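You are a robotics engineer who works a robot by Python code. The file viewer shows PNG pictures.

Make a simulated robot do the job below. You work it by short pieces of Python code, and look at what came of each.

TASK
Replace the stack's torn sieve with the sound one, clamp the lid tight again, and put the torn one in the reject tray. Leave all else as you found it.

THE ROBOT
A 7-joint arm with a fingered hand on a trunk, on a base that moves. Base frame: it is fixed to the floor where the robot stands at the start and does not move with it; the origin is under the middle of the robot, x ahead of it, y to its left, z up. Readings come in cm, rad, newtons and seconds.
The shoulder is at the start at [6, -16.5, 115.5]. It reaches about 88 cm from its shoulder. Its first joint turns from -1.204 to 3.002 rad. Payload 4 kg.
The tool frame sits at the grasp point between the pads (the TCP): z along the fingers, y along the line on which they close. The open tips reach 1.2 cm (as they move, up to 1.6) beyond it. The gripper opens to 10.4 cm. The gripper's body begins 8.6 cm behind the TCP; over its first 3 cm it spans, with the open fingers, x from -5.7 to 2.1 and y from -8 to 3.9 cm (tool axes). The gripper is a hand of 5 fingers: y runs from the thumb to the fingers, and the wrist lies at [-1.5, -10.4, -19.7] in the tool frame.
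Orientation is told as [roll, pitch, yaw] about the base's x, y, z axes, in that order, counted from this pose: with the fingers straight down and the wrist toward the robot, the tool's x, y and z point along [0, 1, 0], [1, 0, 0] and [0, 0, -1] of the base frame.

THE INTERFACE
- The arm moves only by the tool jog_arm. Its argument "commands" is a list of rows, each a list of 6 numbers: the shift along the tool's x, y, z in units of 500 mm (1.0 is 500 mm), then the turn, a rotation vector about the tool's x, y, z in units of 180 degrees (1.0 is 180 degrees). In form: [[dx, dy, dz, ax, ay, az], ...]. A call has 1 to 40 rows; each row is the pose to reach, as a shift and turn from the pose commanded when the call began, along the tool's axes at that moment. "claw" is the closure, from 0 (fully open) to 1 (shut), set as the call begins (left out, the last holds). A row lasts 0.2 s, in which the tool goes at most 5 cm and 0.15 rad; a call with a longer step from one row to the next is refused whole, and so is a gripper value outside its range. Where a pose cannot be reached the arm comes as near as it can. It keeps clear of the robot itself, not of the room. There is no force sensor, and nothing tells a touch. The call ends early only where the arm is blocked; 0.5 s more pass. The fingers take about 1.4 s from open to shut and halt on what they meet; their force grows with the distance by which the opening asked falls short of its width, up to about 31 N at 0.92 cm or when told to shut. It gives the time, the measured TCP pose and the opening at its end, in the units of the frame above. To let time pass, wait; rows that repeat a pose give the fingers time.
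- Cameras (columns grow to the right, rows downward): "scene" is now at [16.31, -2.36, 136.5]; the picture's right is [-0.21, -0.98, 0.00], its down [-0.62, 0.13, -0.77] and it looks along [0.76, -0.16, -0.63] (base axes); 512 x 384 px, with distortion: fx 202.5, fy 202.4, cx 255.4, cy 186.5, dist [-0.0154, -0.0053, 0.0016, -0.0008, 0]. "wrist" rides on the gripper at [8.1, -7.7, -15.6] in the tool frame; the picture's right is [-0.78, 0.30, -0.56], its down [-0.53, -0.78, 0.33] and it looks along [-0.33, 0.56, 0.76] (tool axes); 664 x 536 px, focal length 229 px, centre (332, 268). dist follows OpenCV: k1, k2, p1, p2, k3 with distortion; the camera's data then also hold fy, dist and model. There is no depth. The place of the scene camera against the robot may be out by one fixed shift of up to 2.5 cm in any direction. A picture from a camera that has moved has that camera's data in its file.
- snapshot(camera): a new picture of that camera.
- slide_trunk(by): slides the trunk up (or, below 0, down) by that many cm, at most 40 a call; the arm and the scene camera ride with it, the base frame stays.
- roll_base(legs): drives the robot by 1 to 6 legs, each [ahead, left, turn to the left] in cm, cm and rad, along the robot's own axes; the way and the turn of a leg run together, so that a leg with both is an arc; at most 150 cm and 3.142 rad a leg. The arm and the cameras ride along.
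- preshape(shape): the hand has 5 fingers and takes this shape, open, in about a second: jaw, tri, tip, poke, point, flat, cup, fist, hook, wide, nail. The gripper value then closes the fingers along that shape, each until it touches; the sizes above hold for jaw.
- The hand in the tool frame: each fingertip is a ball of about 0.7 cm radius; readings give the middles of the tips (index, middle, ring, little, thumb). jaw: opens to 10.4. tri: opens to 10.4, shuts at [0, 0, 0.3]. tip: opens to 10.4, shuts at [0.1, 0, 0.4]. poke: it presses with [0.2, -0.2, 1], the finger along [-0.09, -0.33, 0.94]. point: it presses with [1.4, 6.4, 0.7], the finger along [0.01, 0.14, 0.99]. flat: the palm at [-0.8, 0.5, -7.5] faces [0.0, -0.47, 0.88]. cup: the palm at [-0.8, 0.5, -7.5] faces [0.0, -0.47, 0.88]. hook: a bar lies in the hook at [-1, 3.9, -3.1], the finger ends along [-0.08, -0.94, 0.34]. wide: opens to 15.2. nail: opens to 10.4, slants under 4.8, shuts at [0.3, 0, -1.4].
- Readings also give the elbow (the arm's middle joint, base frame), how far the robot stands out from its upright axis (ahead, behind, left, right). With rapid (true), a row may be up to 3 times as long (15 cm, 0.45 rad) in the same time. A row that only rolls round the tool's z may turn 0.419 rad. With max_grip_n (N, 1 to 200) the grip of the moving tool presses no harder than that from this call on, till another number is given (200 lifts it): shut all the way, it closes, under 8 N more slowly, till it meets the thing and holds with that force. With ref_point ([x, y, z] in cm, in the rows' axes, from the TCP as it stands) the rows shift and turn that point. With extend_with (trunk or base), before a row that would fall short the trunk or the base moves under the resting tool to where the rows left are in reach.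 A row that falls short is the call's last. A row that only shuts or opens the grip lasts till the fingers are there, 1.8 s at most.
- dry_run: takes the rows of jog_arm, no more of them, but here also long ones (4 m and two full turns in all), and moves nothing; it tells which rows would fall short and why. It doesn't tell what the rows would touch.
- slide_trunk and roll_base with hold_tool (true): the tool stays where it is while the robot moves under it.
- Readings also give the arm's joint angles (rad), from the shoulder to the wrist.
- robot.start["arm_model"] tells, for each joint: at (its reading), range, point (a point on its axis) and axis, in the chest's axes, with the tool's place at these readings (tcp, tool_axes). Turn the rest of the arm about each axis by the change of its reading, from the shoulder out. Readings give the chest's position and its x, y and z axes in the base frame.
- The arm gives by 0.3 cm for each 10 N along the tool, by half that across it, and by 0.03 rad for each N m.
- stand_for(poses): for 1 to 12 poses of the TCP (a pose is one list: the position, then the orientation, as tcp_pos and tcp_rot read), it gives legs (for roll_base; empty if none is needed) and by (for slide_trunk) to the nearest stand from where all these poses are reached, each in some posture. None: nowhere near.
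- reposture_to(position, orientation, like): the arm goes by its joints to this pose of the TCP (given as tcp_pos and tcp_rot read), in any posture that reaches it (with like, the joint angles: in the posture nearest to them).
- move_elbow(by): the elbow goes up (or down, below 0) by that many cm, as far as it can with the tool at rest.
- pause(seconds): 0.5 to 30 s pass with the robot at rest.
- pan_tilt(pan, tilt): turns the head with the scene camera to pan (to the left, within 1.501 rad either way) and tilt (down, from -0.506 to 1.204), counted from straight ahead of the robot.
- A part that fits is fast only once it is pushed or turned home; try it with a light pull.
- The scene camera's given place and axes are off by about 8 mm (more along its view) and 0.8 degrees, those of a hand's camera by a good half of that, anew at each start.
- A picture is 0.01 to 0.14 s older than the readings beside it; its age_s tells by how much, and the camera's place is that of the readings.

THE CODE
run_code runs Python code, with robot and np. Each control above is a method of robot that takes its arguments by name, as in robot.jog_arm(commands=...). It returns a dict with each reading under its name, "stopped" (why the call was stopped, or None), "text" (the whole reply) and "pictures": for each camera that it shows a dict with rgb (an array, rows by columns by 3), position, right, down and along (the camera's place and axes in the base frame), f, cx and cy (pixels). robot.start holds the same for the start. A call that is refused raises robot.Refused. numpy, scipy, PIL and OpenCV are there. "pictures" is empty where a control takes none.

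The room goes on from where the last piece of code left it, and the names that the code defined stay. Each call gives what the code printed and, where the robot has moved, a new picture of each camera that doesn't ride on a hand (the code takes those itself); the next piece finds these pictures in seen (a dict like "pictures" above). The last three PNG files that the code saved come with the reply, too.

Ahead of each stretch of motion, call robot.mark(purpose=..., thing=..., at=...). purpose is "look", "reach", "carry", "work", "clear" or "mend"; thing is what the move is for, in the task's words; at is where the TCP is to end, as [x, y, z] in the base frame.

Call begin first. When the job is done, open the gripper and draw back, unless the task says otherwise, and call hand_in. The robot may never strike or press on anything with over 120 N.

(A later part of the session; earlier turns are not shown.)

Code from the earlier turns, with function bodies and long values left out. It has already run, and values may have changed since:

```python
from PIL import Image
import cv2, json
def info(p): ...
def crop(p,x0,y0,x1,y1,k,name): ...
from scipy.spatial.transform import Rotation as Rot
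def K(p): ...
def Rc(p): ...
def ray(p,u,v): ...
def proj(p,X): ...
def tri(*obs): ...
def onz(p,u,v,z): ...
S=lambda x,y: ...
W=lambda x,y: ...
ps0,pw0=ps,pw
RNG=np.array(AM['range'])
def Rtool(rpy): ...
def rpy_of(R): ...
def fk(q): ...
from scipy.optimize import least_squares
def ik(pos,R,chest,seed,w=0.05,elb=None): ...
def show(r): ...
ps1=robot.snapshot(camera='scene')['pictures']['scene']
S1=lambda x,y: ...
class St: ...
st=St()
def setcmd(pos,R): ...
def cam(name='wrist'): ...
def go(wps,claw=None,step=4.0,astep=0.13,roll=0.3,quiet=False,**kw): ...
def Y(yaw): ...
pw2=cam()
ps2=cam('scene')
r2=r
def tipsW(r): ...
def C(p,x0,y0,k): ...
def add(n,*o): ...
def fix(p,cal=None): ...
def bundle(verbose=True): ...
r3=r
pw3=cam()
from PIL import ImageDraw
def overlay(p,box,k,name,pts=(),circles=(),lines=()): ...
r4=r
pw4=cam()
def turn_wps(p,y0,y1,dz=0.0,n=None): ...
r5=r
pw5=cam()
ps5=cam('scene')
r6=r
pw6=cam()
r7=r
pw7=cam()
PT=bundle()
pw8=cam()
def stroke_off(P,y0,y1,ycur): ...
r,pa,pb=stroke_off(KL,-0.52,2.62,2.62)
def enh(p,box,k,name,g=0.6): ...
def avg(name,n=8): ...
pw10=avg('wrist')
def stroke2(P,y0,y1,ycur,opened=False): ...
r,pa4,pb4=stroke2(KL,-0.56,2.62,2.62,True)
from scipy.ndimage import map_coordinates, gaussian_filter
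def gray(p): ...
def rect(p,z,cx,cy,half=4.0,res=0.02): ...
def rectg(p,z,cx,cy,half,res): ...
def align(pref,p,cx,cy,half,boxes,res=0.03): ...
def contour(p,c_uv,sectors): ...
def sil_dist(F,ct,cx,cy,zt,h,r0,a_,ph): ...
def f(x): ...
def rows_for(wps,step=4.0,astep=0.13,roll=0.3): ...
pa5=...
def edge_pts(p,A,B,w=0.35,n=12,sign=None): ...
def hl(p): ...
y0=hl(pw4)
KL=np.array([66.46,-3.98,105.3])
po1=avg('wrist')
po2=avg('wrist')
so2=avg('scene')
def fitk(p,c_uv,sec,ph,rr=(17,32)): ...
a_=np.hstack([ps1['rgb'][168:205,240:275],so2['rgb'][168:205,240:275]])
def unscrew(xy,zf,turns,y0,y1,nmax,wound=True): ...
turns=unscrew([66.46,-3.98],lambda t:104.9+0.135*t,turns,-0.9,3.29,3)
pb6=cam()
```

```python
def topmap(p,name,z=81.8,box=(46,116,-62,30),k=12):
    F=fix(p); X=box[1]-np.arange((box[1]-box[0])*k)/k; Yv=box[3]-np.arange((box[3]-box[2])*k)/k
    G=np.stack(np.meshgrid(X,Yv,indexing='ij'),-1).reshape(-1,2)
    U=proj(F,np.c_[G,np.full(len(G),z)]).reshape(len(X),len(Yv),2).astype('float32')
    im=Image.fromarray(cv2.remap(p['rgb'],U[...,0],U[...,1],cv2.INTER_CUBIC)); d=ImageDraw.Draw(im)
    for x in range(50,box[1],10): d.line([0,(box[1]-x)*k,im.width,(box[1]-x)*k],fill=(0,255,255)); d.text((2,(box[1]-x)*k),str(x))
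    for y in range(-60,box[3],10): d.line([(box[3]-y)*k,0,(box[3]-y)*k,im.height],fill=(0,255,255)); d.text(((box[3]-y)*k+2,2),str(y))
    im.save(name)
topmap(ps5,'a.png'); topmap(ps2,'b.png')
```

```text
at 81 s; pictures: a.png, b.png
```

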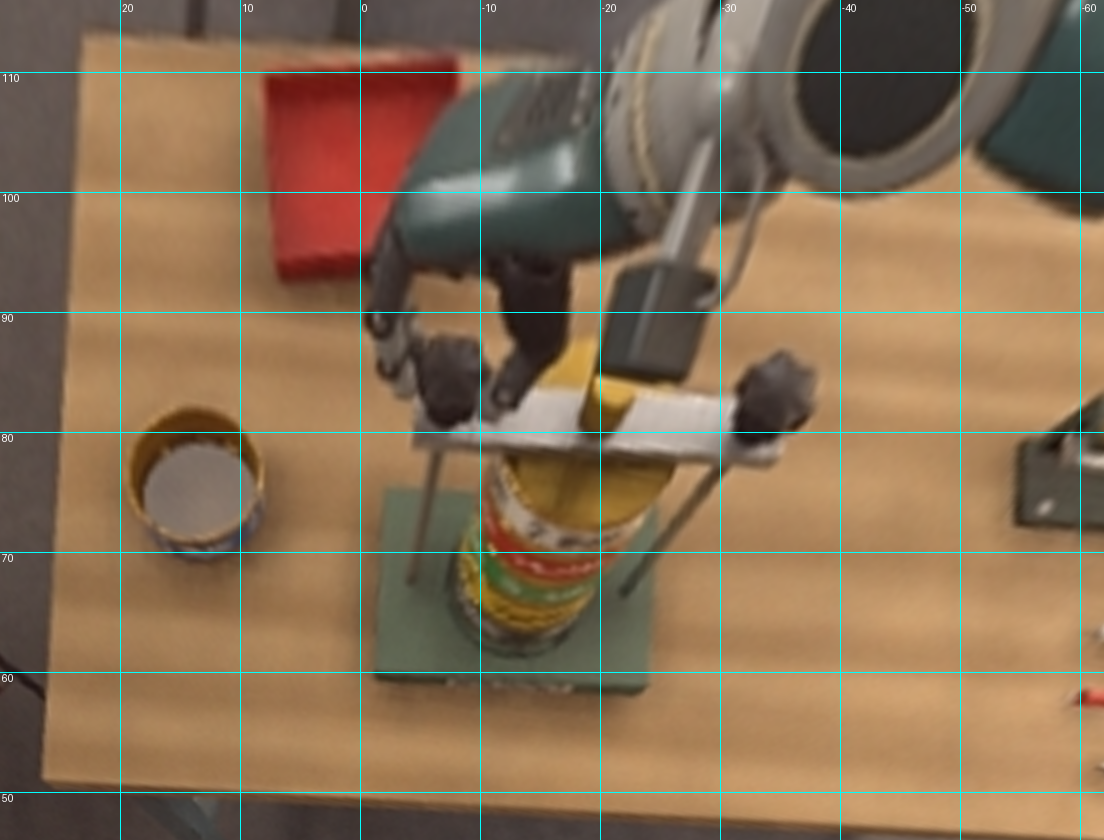

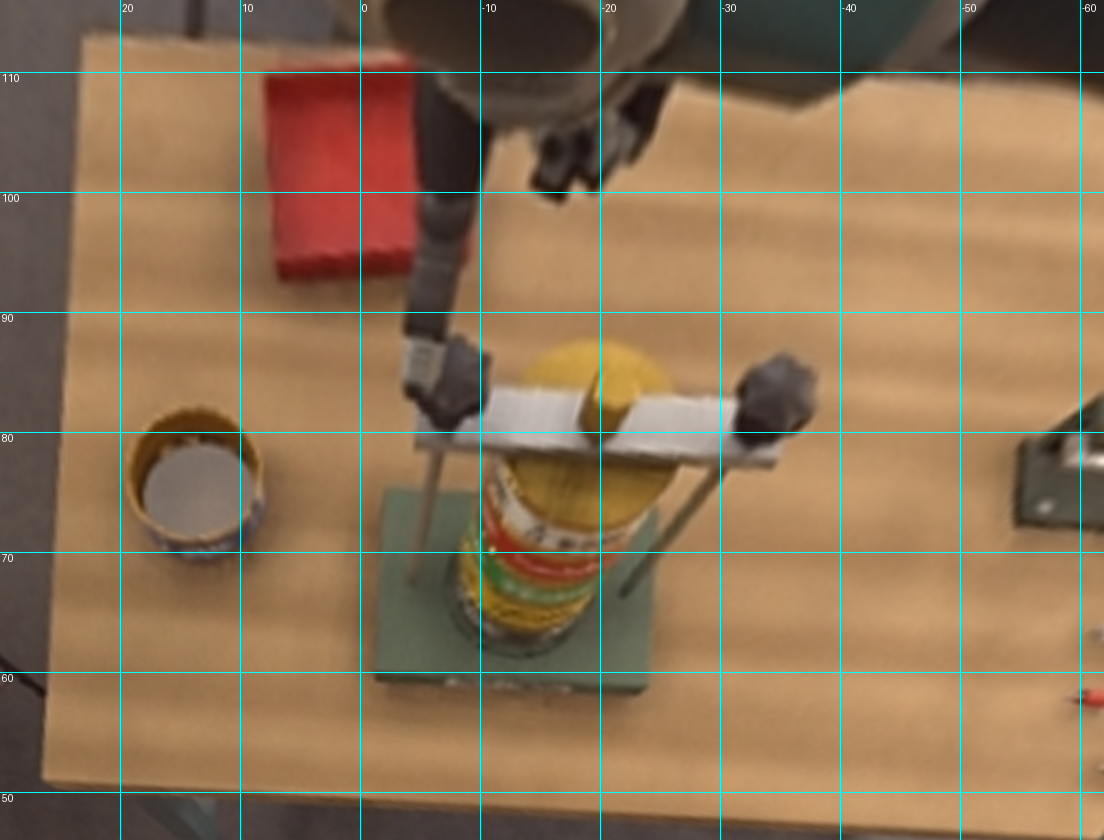

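```python
def blend(pts,n_per=None):
    # pts: (pos,yaw) ; returns waypoints with yaw steps under pi
    out=[];p=st.p.copy();y=pts[0][1]
    for P,yy in pts:
        n=max(1,int(np.ceil(abs(yy-y)/1.0)))
        for i in range(1,n+1): out.append((p+(np.array(P)-p)*i/n,Y(y+(yy-y)*i/n)))
        p=np.array(P,float);y=yy
    return out
def smooth(pts,step=4.2,astep=0.14,endstep=None):
    # pts: list of [x,y,z,yaw]; corner-rounded path sampled into rows
    A=np.array(pts,float)
    for _ in range(3):
        B=[A[0]]
        for i in range(len(A)-1):
            d=A[i+1]-A[i]; L=max(np.linalg.norm(d[:3]),1e-6); c_=min(0.25,3.0/L)
            if i>0: B.append(A[i]+c_*d)
            if i<len(A)-2: B.append(A[i+1]-c_*d)
        B.append(A[-1]); A=np.array(B)
    d=np.diff(A,axis=0); cost=np.maximum(np.linalg.norm(d[:,:3],axis=1)/step,abs(d[:,3])/astep); s_=np.r_[0,np.cumsum(cost)]
    n=int(np.ceil(s_[-1])); t=np.linspace(0,s_[-1],n+1)[1:]
    Q=np.array([np.interp(t,s_,A[:,k]) for k in range(4)]).T
    return [(q_[:3],Y(q_[3]),5.0) for q_ in Q]
def clearance(wps,q=None,chest=None,top=106):
    q=np.array(q if q is not None else st.r['joint angles']); chest=np.array(chest if chest is not None else st.r['chest position']); out=[]
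    ob=[np.array([x,y,z]) for z in np.arange(84,top+.1,2) for x,y in [(66.5,-4),(65.7,-21)]]
    ob+=[np.array([66.1+5.3*np.cos(a_),-12.5+5.3*np.sin(a_),z]) for z in np.arange(84,102.1,3) for a_ in np.arange(0,6.28,0.5)]
    ob=np.array(ob)
    for w in wps:
        q,e,pts=ik(np.array(w[0]),w[1],chest,q,w=0.3)
        seg=np.vstack([np.linspace(pts[3],pts[5],12),np.linspace(pts[1],pts[3],8),[pts[6]],[np.array(w[0])+w[1]@[8.1,-7.7,-15.6]]])
        out.append((np.linalg.norm(seg[:,None]-ob[None],axis=2).min(),e,np.min(np.minimum(q-RNG[:,0],RNG[:,1]-q))))
    out=np.array(out); print('min axis distance',out[:,0].min().round(1),'at',out[:,0].argmin(),'ik err',out[:,1].max().round(2),'joint margin',out[:,2].min().round(2),'end q',q,'elbow',pts[3])
offL=dict(p=st.p.copy(),pic=pb6,zgrasp=105.37)
TL=np.array([57.0,8.0])
robot.mark(purpose='carry',thing='left clamp knob',at=[57,8,84.2])
go([(st.p+[0,0,2.6],None,0.9)]); pl=avg('wrist',4); sl=avg('scene',6)
wps=smooth([[*st.p,3.29],[65.5,-2.5,110,2.9],[58,7,104,1.2],[57,8,89,0.15],[57,8,85.0,0.15]]); print(len(wps)); clearance(wps)
print(robot.dry_run(commands=rows_for(wps,astep=0.15)[0])['text'][:200])
enh(pl,(240,250,380,390),7,'a.png'); enh(sl,(235,160,335,215),10,'b.png',1)
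```

```text
t 81.8 tcp [66.43, -3.95, 108.4] [-0.004, -0.001, -2.997] err [-0.03  0.03 -0.22] w 2.57 q [1.733, 0.496, -1.792, 1.491, 2.208, -1.874, -2.274] elb [56.86, -26.03, 132.23]
23
min axis distance 12.5 at 22 ik err 0.01 joint margin 0.15 end q [ 1.12  0.46 -1.98  2.14  0.24 -1.46  1.82] elbow [ 54.22 -25.01 113.47]
every row is in reach
fingertips at the last pose, as now bent (base frame): [[59.1, 9.2, 84.6], [59.3, 7.5, 84.6], [57.0, 5.5, 91.6], [57.0, 4.2, 92.1], [54.7, 7.6, 84.7]]
at 82 s; pictures: scene, a.png, b.png
```

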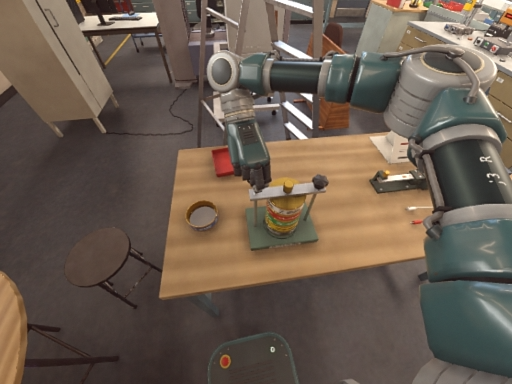

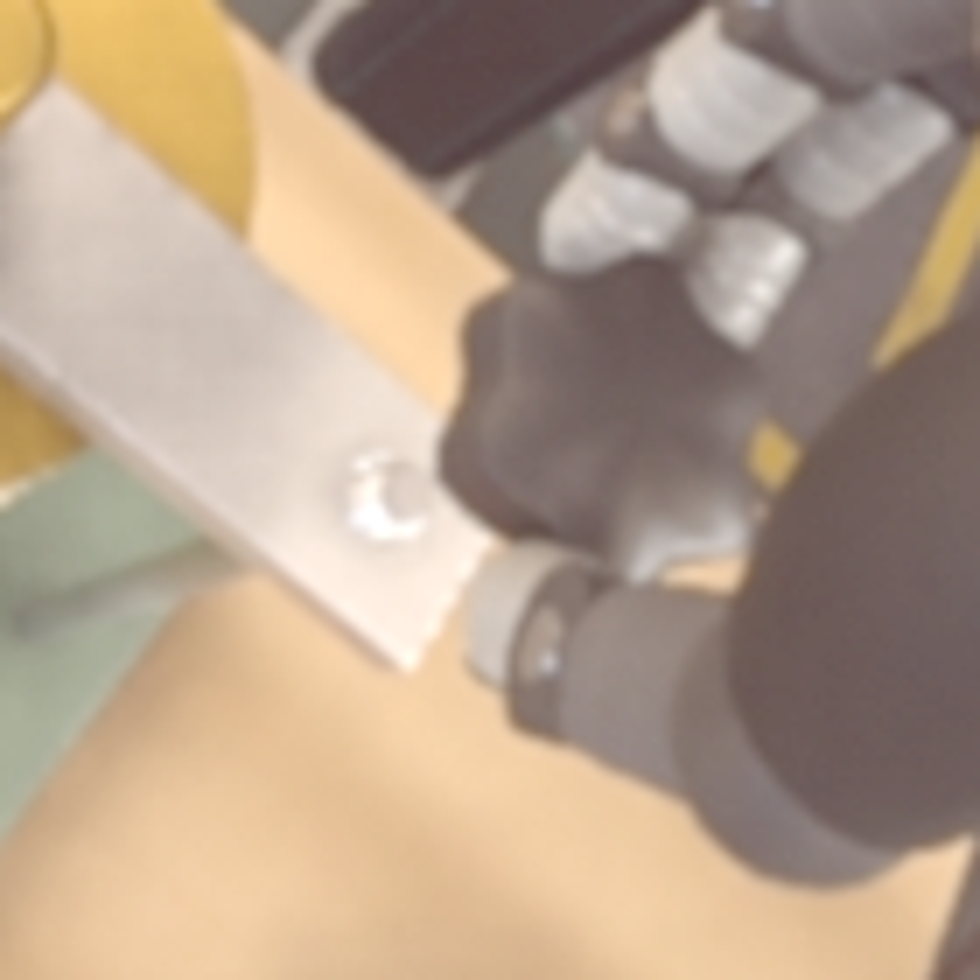

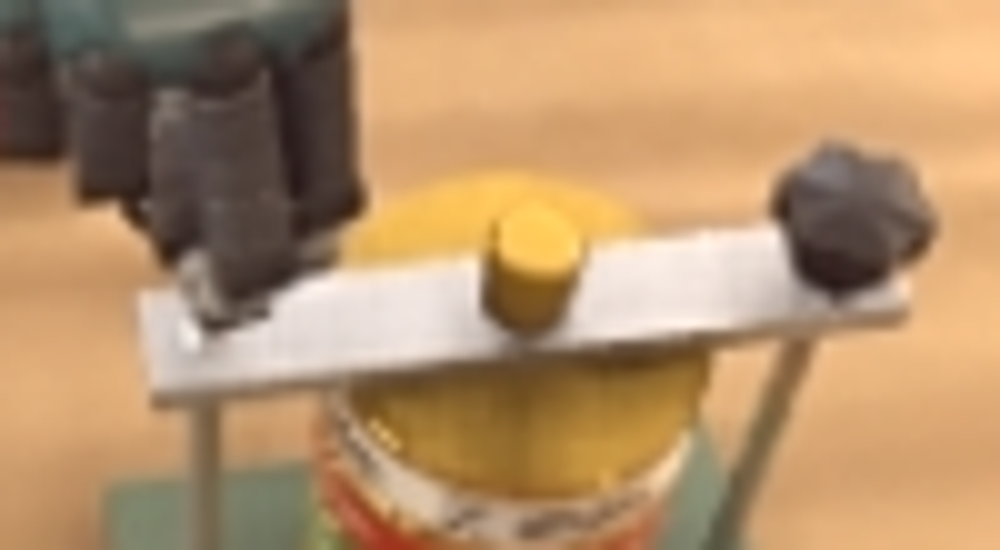

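```python
r=go(wps,astep=0.15); pt=cam()
for z in (84.5,84.15,83.9):
    r=go([([57,8,z],None)])
    if r['tcp_pos'][2]-z>0.17: break
pt2=cam()
overlay(pt2,(0,0,664,536),1.6,'a.png',pts=list(PT.values()))
```

```text
t 86.9 tcp [57.0, 8.12, 85.04] [0.001, 0.005, 0.147] err [0.   0.12 0.04] w 2.56 q [1.178, 0.436, -2.028, 2.145, 0.271, -1.449, 1.876] elb [54.93, -24.36, 114.94]
t 87.6 tcp [56.95, 8.16, 84.67] [0.003, 0.003, 0.148] err [-0.05  0.16  0.17] w 2.56 q [1.168, 0.436, -2.033, 2.135, 0.258, -1.44, 1.876] elb [54.88, -23.87, 114.56]
at 88 s; pictures: scene, a.png
```

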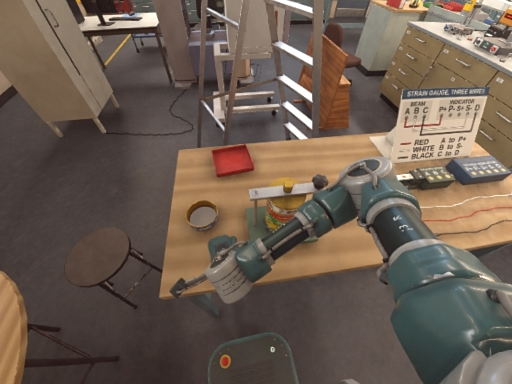

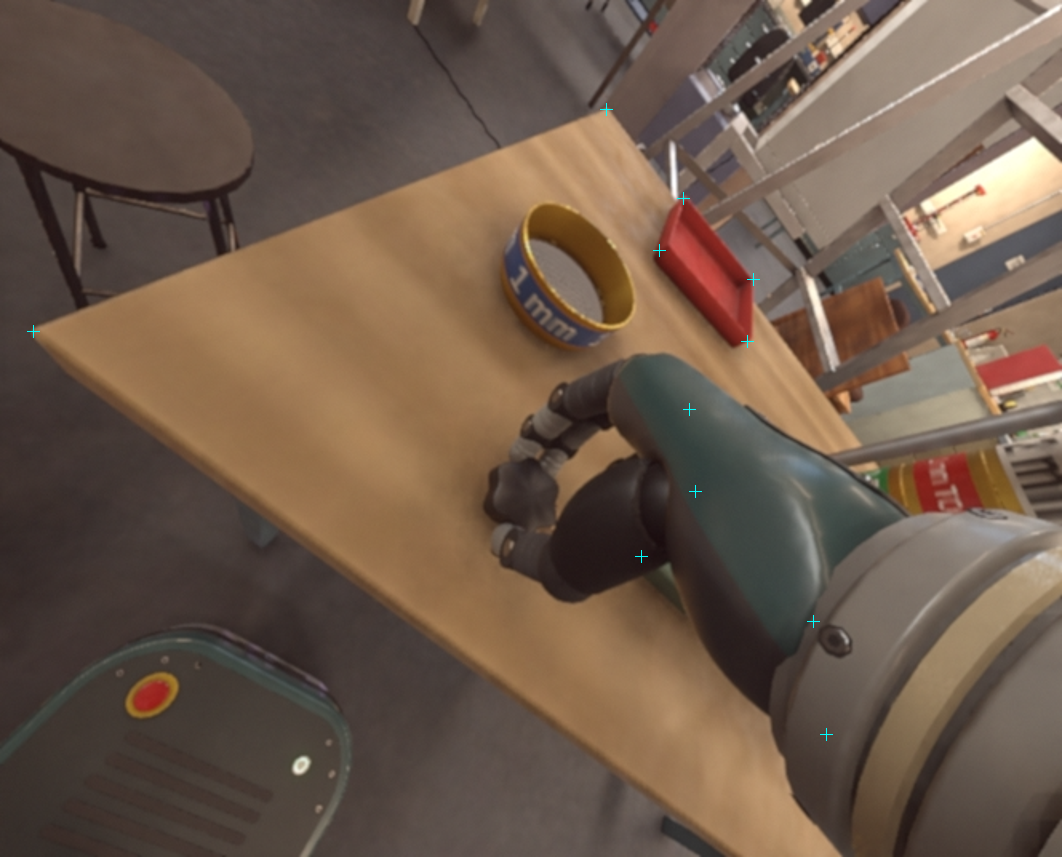

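```python
def dz_between(p0,p1,box,z):
    g0=cv2.cvtColor(p0['rgb'],cv2.COLOR_RGB2GRAY);g1=cv2.cvtColor(p1['rgb'],cv2.COLOR_RGB2GRAY)
    m=np.zeros_like(g0);m[box[1]:box[3],box[0]:box[2]]=255
    pts=cv2.goodFeaturesToTrack(g0,40,0.05,4,mask=m); q,ok,_=cv2.calcOpticalFlowPyrLK(g0,g1,pts,None,winSize=(15,15),maxLevel=2)
    F=fix(p0); out=[]
    for a_,b_ in zip(pts[ok[:,0]==1,0],q[ok[:,0]==1,0]):
        P=onz(F,*a_,z); j=(proj(F,P+[0,0,0.1])[0]-a_)/0.1; out.append(-(b_-a_)@j/(j@j))
    return np.round(np.median(out),3)
print(dz_between(pt,pt2,(305,120,400,220),85))
r=go([([57,8,84.15],None)]); pt3=cam(); print(dz_between(pt2,pt3,(305,120,400,220),85))
crop(pt2,540,260,664,340,8,'a.png'); crop(pt2,300,115,410,225,8,'b.png')
```

```text
-0.528
t 88.1 tcp [56.99, 8.06, 84.41] [0.005, 0.003, 0.151] err [-0.01  0.06  0.26] w 2.57 q [1.164, 0.438, -2.033, 2.131, 0.25, -1.436, 1.876] elb [54.79, -24.37, 114.31]
-0.181
at 88 s; pictures: scene, a.png, b.png
```

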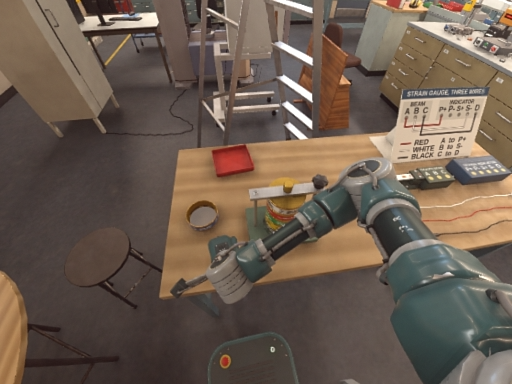

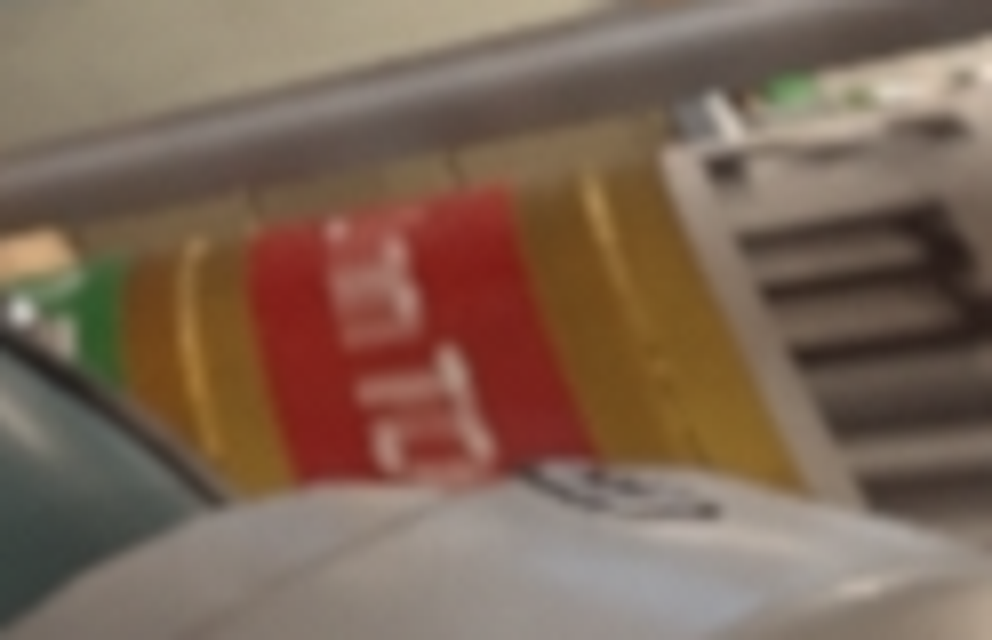

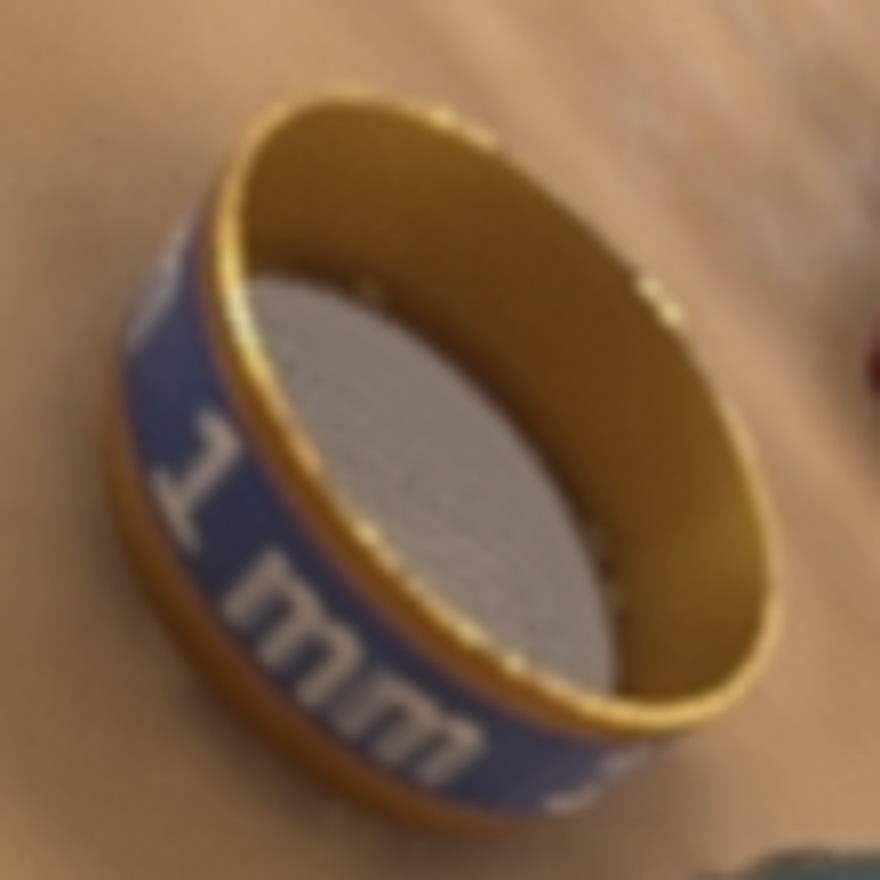

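```python
c_=C(sl,235,160,10)
for l in [(835,145),(905,165),(935,230),(775,210)]:
    d=onz(fix(sl),*c_(*l)[1:],104.8)-PT['Rk']; print(d,np.degrees(np.arctan2(d[1],d[0])).round())
robot.mark(purpose='clear',thing='left clamp knob',at=[57,8,90])
setL=dict(p=np.array([57,8,84.33]),yaw=0.15,pic=pt3)
go([([57,8,84.3],None)]*3,claw=0.42); pk=cam()
robot.mark(purpose='reach',thing='right clamp knob',at=[65.8,-20.9,104.9])
wps=smooth([[*st.p,0.15],[57,8,92,0.15],[56.5,4,109,0],[62,-12,112,-0.5],[65.8,-20.9,111,-0.9],[65.8,-20.9,107.6,-0.9]]); clearance(wps)
r=go(wps,astep=0.15); pr1=avg('wrist',4); sr1=avg('scene',4); rr1=r
overlay(pr1,(255,250,385,380),8,'a.png',pts=list(tipsW(r))+[PT['Rk']],circles=[(PT['Rk'],2.0)])
overlay(pr1,(0,0,664,536),1.6,'b.png',pts=list(PT.values()))
crop(pk,255,240,385,370,6,'c.png')
```

```text
[ 1.98 -0.51 -0.16] -14.0
[ 0.94 -2.09 -0.16] -66.0
[-1.33 -1.94 -0.16] -124.0
[ 0.11  1.95 -0.16] 87.0
t 89.2 tcp [57.05, 8.01, 84.41] [0.004, 0.005, 0.148] err [0.05 0.01 0.11] w 5.58 q [1.164, 0.438, -2.033, 2.131, 0.253, -1.436, 1.876] elb [54.79, -24.37, 114.31]
min axis distance 14.3 at 0 ik err 0.04 joint margin 0.0 end q [ 1.55  1.13 -1.56  2.25  0.96 -1.83  1.94] elbow [ 42.36 -41.56 127.48]
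t 91.2 tcp [57.65, 1.51, 108.59] [-0.001, -0.001, -0.078] err [-8.15 22.41  0.99] w 5.99 q [1.623, 0.635, -1.578, 2.513, 1.007, -1.787, 1.894] elb [54.54, -29.91, 129.02]
at 91 s; pictures: scene, a.png, b.png, c.png
```

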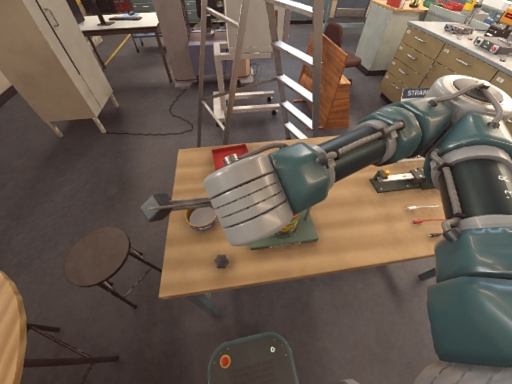

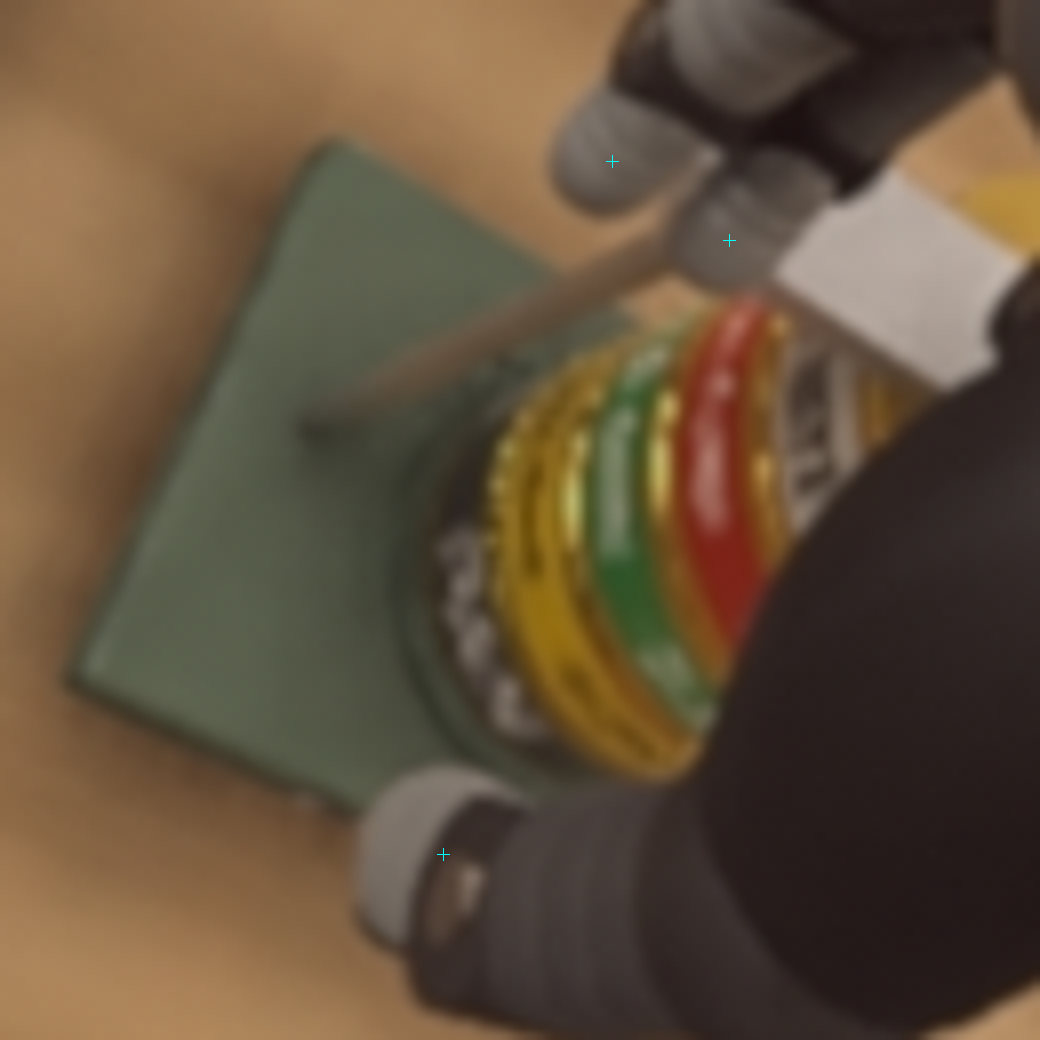

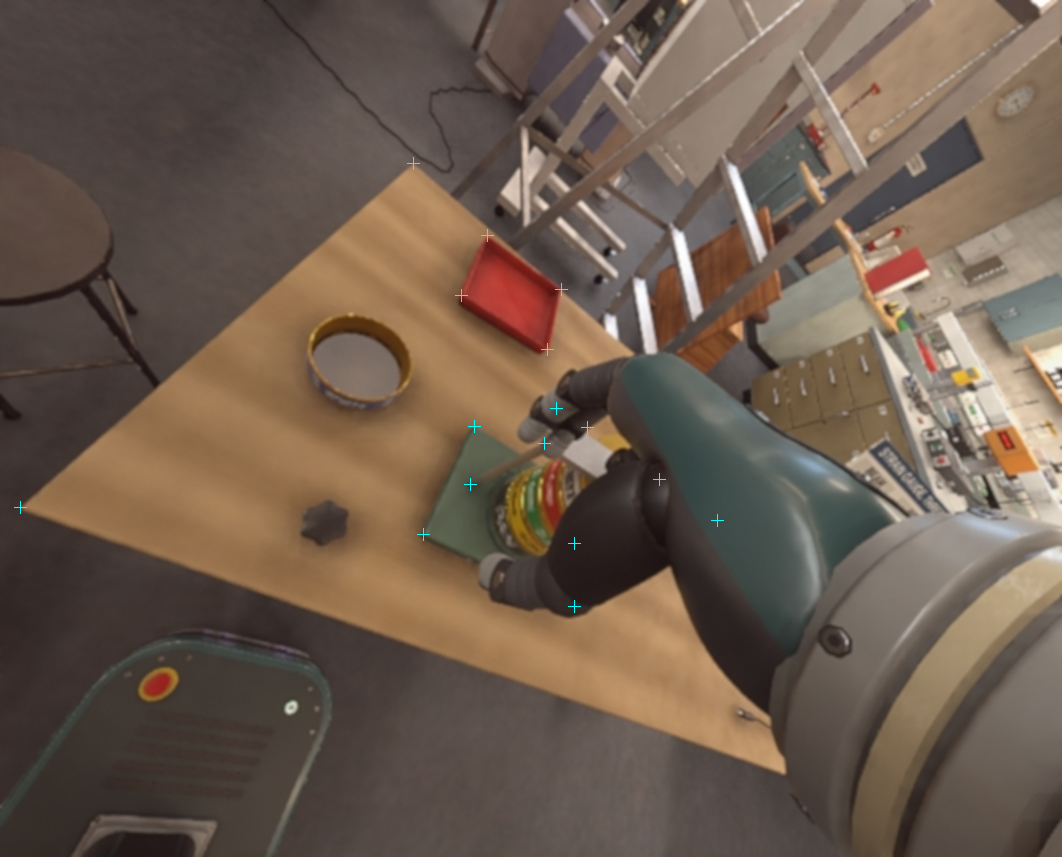

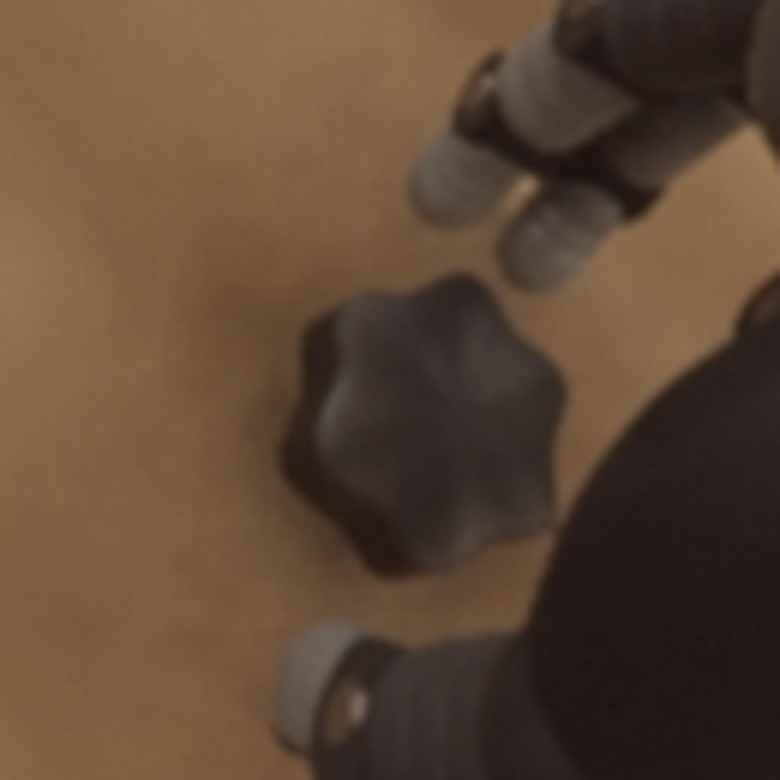

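```python
print(st.r['text'][:500])
_go=go
def go(wps,claw=None,check=True,**kw):
    if check and len(wps)>3:
        t=robot.dry_run(commands=rows_for(wps,kw.get('step',4.0),kw.get('astep',0.13),kw.get('roll',0.3))[0])['text']
        if not t.startswith('every row'): raise Exception('dry run: '+t[:400])
    r=_go(wps,claw,**kw)
    if np.linalg.norm(np.array(r['tcp_pos'])-st.p)>1.5:
        setcmd(r['tcp_pos'],Rtool(r['tcp_rot'])); raise Exception('short: '+r['text'][:400])
    return r
setcmd(rr1['tcp_pos'],Rtool(rr1['tcp_rot']))
wps=smooth([[*st.p,-0.078],[65,-4,110,-0.3],[65.8,-20.9,110,-0.9],[65.8,-20.9,107.6,-0.9]]); clearance(wps)
r=go(wps,astep=0.15); pr2=avg('wrist',4); sr2=avg('scene',4); rr2=r
overlay(pr2,(255,250,385,380),8,'a.png',pts=list(tipsW(r))+[PT['Rk']],circles=[(PT['Rk'],2.0)])
overlay(pr2,(0,0,664,536),1.6,'b.png',pts=list(PT.values()))
```

```text
clock: 91.2
tcp_pos: [57.65, 1.51, 108.59]
tcp_rot: [-0.001, -0.001, -0.078]
grip_width: 5.99
shape: tri
fingertips: [[0.85, 3.68, 0.4], [-0.9, 3.69, 0.38], [-2.55, -0.69, -5.45], [-3.74, -0.84, -6.21], [-0.01, -3.86, 0.32]]
joint angles: [1.623, 0.635, -1.578, 2.513, 1.007, -1.787, 1.894]
elbow: [54.54, -29.91, 129.02]
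out of reach, approached as far as the arm can: row 7 (row 7: joint 4 at its end (1 is at the shoulder); short by 3.2 cm and 0.087 rad)
joints allow a turn about the tool's z of:
min axis distance 18.2 at 6 ik err 0.0 joint margin 0.07 end q [ 1.6   1.13 -1.61  2.25  0.98 -1.82  1.95] elbow [ 42.34 -41.54 127.86]
t 93.0 tcp [65.9, -21.01, 107.72] [-0.005, 0.0, -0.901] err [ 0.1  -0.11  0.12] w 5.99 q [1.578, 1.126, -1.588, 2.253, 0.97, -1.838, 1.95] elb [42.56, -40.95, 127.8]
at 93 s; pictures: scene, a.png, b.png
```

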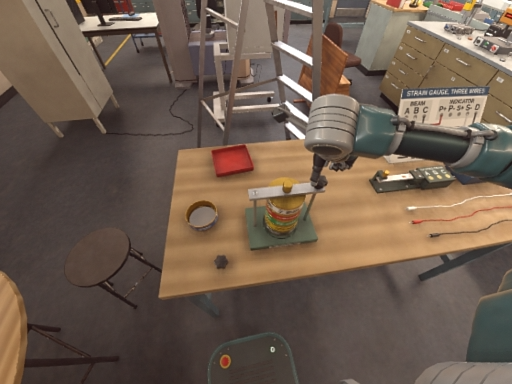

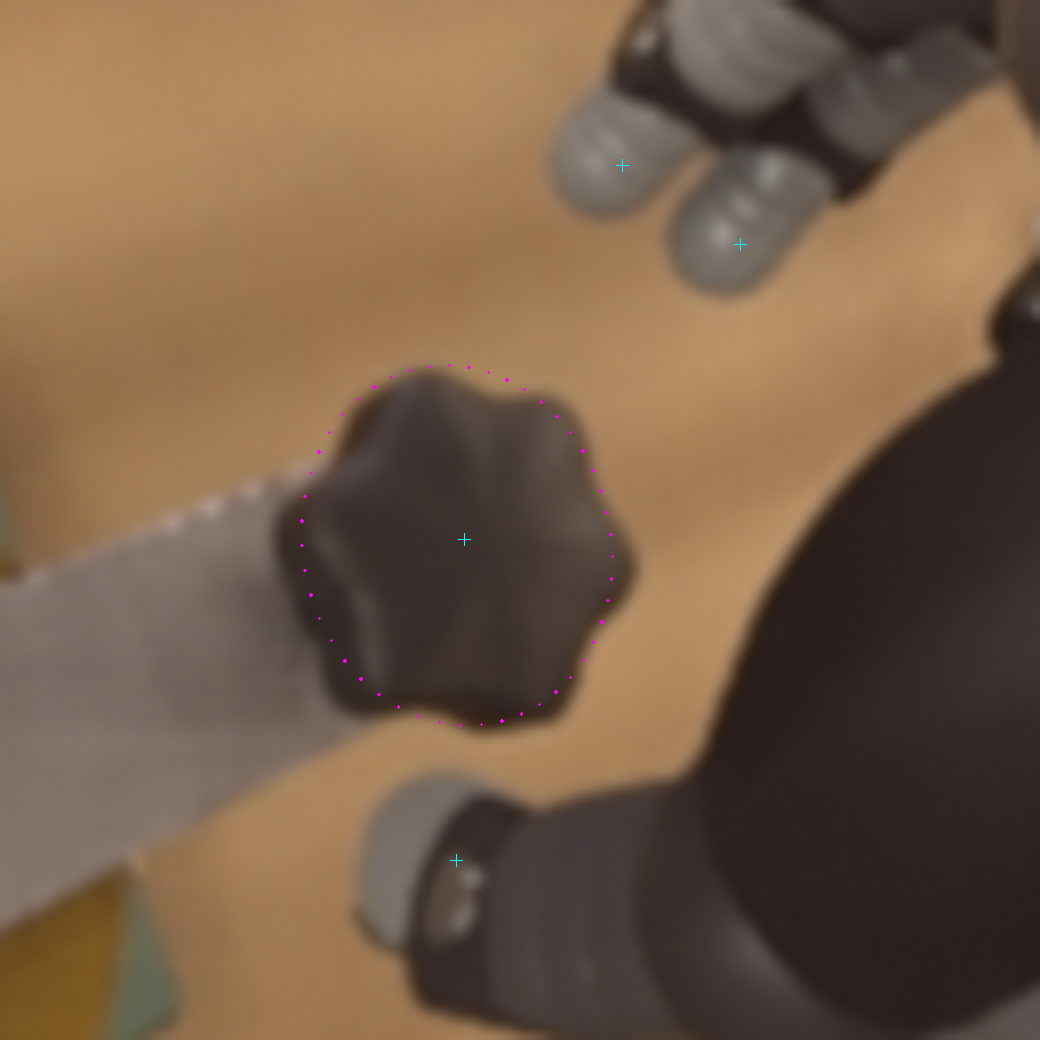

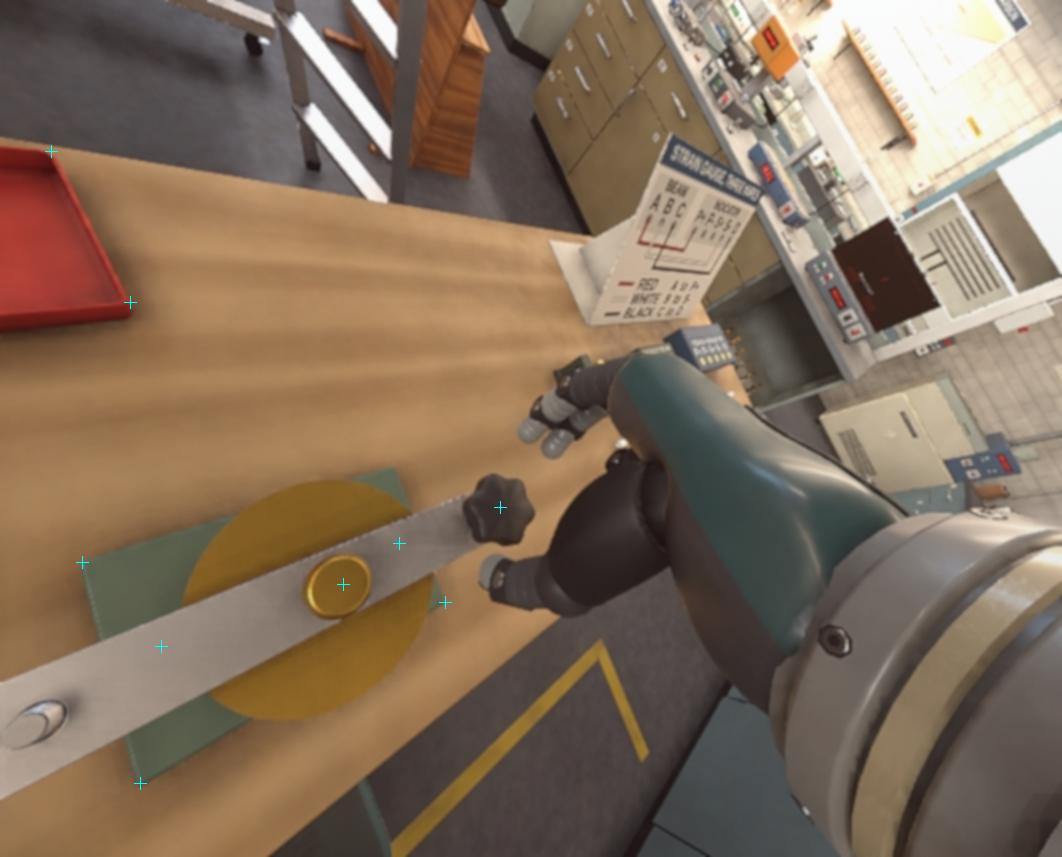

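```python
# camera mount in the tool frame from a reading
Rt=Rtool(rr2['tcp_rot']); MOUNT_p=Rt.T@(np.array(pr2['position'])-rr2['tcp_pos']); MOUNT_R=Rt.T@Rc(pr2)
print(MOUNT_p,MOUNT_R.T)
def at_cmd(p,pos=None,R=None):
    pos=st.p if pos is None else np.array(pos,float); R=st.R if R is None else R
    q=dict(p); q['position']=pos+R@MOUNT_p; q['right'],q['down'],q['along']=(R@MOUNT_R).T; return q
def contour2(p,c_uv,sectors,r0=15,r1=32):
    g=gray(p); out=[]
    for s0,s1 in sectors:
        for an in np.radians(np.arange(s0,s1,3)):
            rr=np.arange(r0,r1,0.1); v=map_coordinates(g,[c_uv[1]+rr*np.sin(an),c_uv[0]+rr*np.cos(an)],order=3)
            k=np.argmax(np.gradient(v)); out.append([c_uv[0]+rr[k]*np.cos(an),c_uv[1]+rr[k]*np.sin(an)])
    return np.array(out)
def fitknob(p,c_uv,zt,xy0,sec=[(0,360)],r1=29):
    ct=contour2(p,c_uv,sec,15,r1); F=fix(p); best=None
    for p0 in np.radians([0,-15,-30,-45]):
        s2=least_squares(lambda x:sil_dist(F,ct,x[0],x[1],zt,1.28,1.9,0.15,x[2]),[xy0[0],xy0[1],p0],loss='soft_l1',f_scale=0.03)
        if best is None or s2.cost<best.cost: best=s2
    return best.x[:2],np.degrees(best.x[2]).round(1),np.median(abs(best.fun)).round(3)
print(fitknob(at_cmd(pw3,[66.5,-3.8,107.2],Y(-0.52)),(255+490/8,250+520/8),105.1,[66.5,-4]))
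print(fitknob(at_cmd(po2,[66.46,-3.98,105.3],Y(-0.9)),(270+520/9,260+460/9),105.52,[66.5,-4],[(60,370)]))
print(fitknob(at_cmd(po1,[66.46,-3.98,105.3],Y(3.29)),(270+510/9,260+465/9),105.52,[66.5,-4],[(20,260)]))
print(fitknob(at_cmd(pw10,[66.45,-3.98,105.3],Y(2.62)),(270+505/9,260+475/9),105.33,[66.5,-4],[(60,370)]))
print('right',fitknob(at_cmd(pr2),(255+455/8,250+550/8),105.1,[65.8,-21]))
rows,_,_=rows_for([([65.8,-20.9,104.9],Y(-1.2))]+turn_wps([65.8,-20.9,104.9],-1.2,3.4),roll=0.2); print(len(rows),robot.dry_run(commands=rows)['text'][:300])
```

```text
[  8.21  -7.76 -15.47] [[-0.78  0.3  -0.56]
 [-0.53 -0.78  0.33]
 [-0.33  0.56  0.76]]
(array([66.57, -4.07]), np.float64(-3.6), np.float64(0.03))
(array([66.5 , -4.06]), np.float64(-37.2), np.float64(0.03))
(array([66.48, -4.  ]), np.float64(-35.4), np.float64(0.032))
(array([66.54, -3.94]), np.float64(-15.7), np.float64(0.033))
right (array([ 65.58, -20.87]), np.float64(-2.8), np.float64(0.034))
27 every row is in reach
fingertips at the last pose, as now bent (base frame): [[62.5, -22.6, 104.7], [62.0, -20.9, 104.7], [65.9, -18.2, 110.6], [65.7, -17.0, 111.3], [69.5, -19.8, 104.8]]
at 93 s; pictures: scene
```

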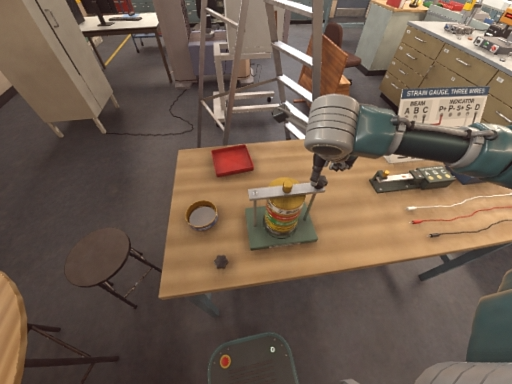

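```python
Ms=[];Rs=[]
for p,r_ in [(pw0,robot.start),(pw2,r2),(pw3,r3),(pw4,r4),(pw5,r5),(pw6,r6),(pw7,r7),(pr1,rr1),(pr2,rr2)]:
    Rt=Rtool(r_['tcp_rot']); Ms.append(Rt.T@(np.array(p['position'])-r_['tcp_pos'])); Rs.append(Rt.T@Rc(p))
print(np.array(Ms)); MOUNT_p=np.median(Ms,0); MOUNT_R=Rot.from_matrix(Rs).mean().as_matrix(); print(MOUNT_p)
for p,pos,yw,c_,zt,sec in [(pw3,[66.5,-3.8,107.2],-0.52,(255+490/8,250+520/8),105.1,[(0,360)]),(po2,[66.46,-3.98,105.3],-0.9,(270+520/9,260+460/9),105.52,[(60,370)]),(po1,[66.46,-3.98,105.3],3.29,(270+510/9,260+465/9),105.52,[(20,260)]),(pw10,[66.45,-3.98,105.3],2.62,(270+505/9,260+475/9),105.33,[(60,370)])]:
    print(fitknob(at_cmd(p,pos,Y(yw)),c_,zt,[66.5,-4],sec))
print('right',fitknob(at_cmd(pr2),(255+455/8,250+550/8),105.1,[65.8,-21]))
P=[65.6,-20.9,104.9]
for y0_,y1_ in [(-1.45,2.9),(-1.7,2.9),(-1.45,3.8),(-1.45,4.1)]:
    rows,_,_=rows_for([(P,Y(y0_))]+turn_wps(P,y0_,y1_),roll=0.21); print(y0_,y1_,len(rows),robot.dry_run(commands=rows)['text'][:130])
```

```text
[[  8.16  -7.76 -15.53]
 [  8.11  -7.68 -15.59]
 [  8.22  -7.7  -15.61]
 [  8.1   -7.92 -15.55]
 [  8.19  -7.7  -15.53]
 [  8.1   -7.84 -15.58]
 [  8.07  -7.75 -15.7 ]
 [  8.16  -7.75 -15.59]
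 [  8.21  -7.76 -15.47]]
[  8.16  -7.75 -15.58]
(array([66.57, -4.23]), np.float64(-63.5), np.float64(0.022))
(array([66.45, -4.21]), np.float64(-37.0), np.float64(0.023))
(array([66.4, -3.9]), np.float64(-35.4), np.float64(0.033))
(array([66.53, -3.78]), np.float64(-15.4), np.float64(0.024))
right (array([ 65.52, -21.02]), np.float64(-2.7), np.float64(0.026))
-1.45 2.9 29 every row is in reach
fingertips at the last pose, as now bent (base frame): [[61.8, -20.8, 104.7], [62.3, -19.0, 104.7], [66.9, -
-1.7 2.9 31 every row is in reach
fingertips at the last pose, as now bent (base frame): [[61.8, -20.8, 104.7], [62.3, -19.0, 104.7], [66.9, -
-1.45 3.8 32 every row is in reach
fingertips at the last pose, as now bent (base frame): [[63.2, -23.8, 104.7], [62.1, -22.4, 104.7], [64.7, -
-1.45 4.1 35 would fall short: row 35 (row 35: joint 6, 7 at its end (1 is at the shoulder); short by 0.2 cm and 0.192 rad; another posture of
at 93 s; pictures: scene
```

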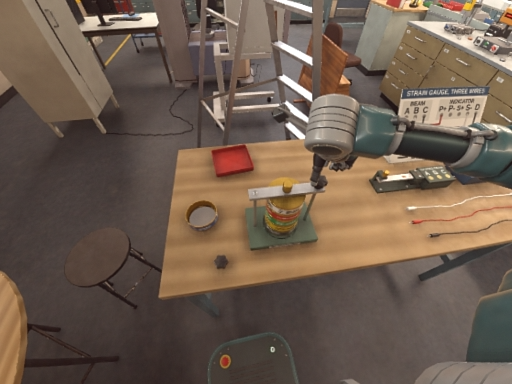

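```python
KR=np.array([65.57,-20.9])
robot.mark(purpose='reach',thing='right clamp knob',at=[65.57,-20.9,104.9])
go([([*KR,107.0],Y(-1.3)),([*KR,104.9],Y(-1.42),1.2)])
robot.mark(purpose='work',thing='right clamp knob',at=[65.57,-20.9,104.9])
turnsR=unscrew(KR,lambda t:104.9+0.14*t,0,-1.42,2.77,1)
pb=cam(); overlay(st.pg,(255,240,385,370),7,'a.png',pts=[PT['Rk']]); overlay(pb,(255,240,385,370),7,'b.png',pts=[PT['Rk']]); print(st.r['joint angles'])
```

```text
t 95.0 tcp [65.58, -20.85, 104.98] [-0.006, -0.001, -1.422] err [0.01 0.05 0.08] w 5.99 q [1.543, 0.97, -1.637, 2.098, 1.129, -2.035, 2.471] elb [46.89, -38.29, 127.07]
0.67 zgrasp 104.9 105.03 lag 0.18 [65.55, -20.95, 105.37] 2.47 None
[1.545, 0.951, -1.611, 1.506, 2.096, -1.888, -2.136]
at 101 s; pictures: scene, a.png, b.png
```

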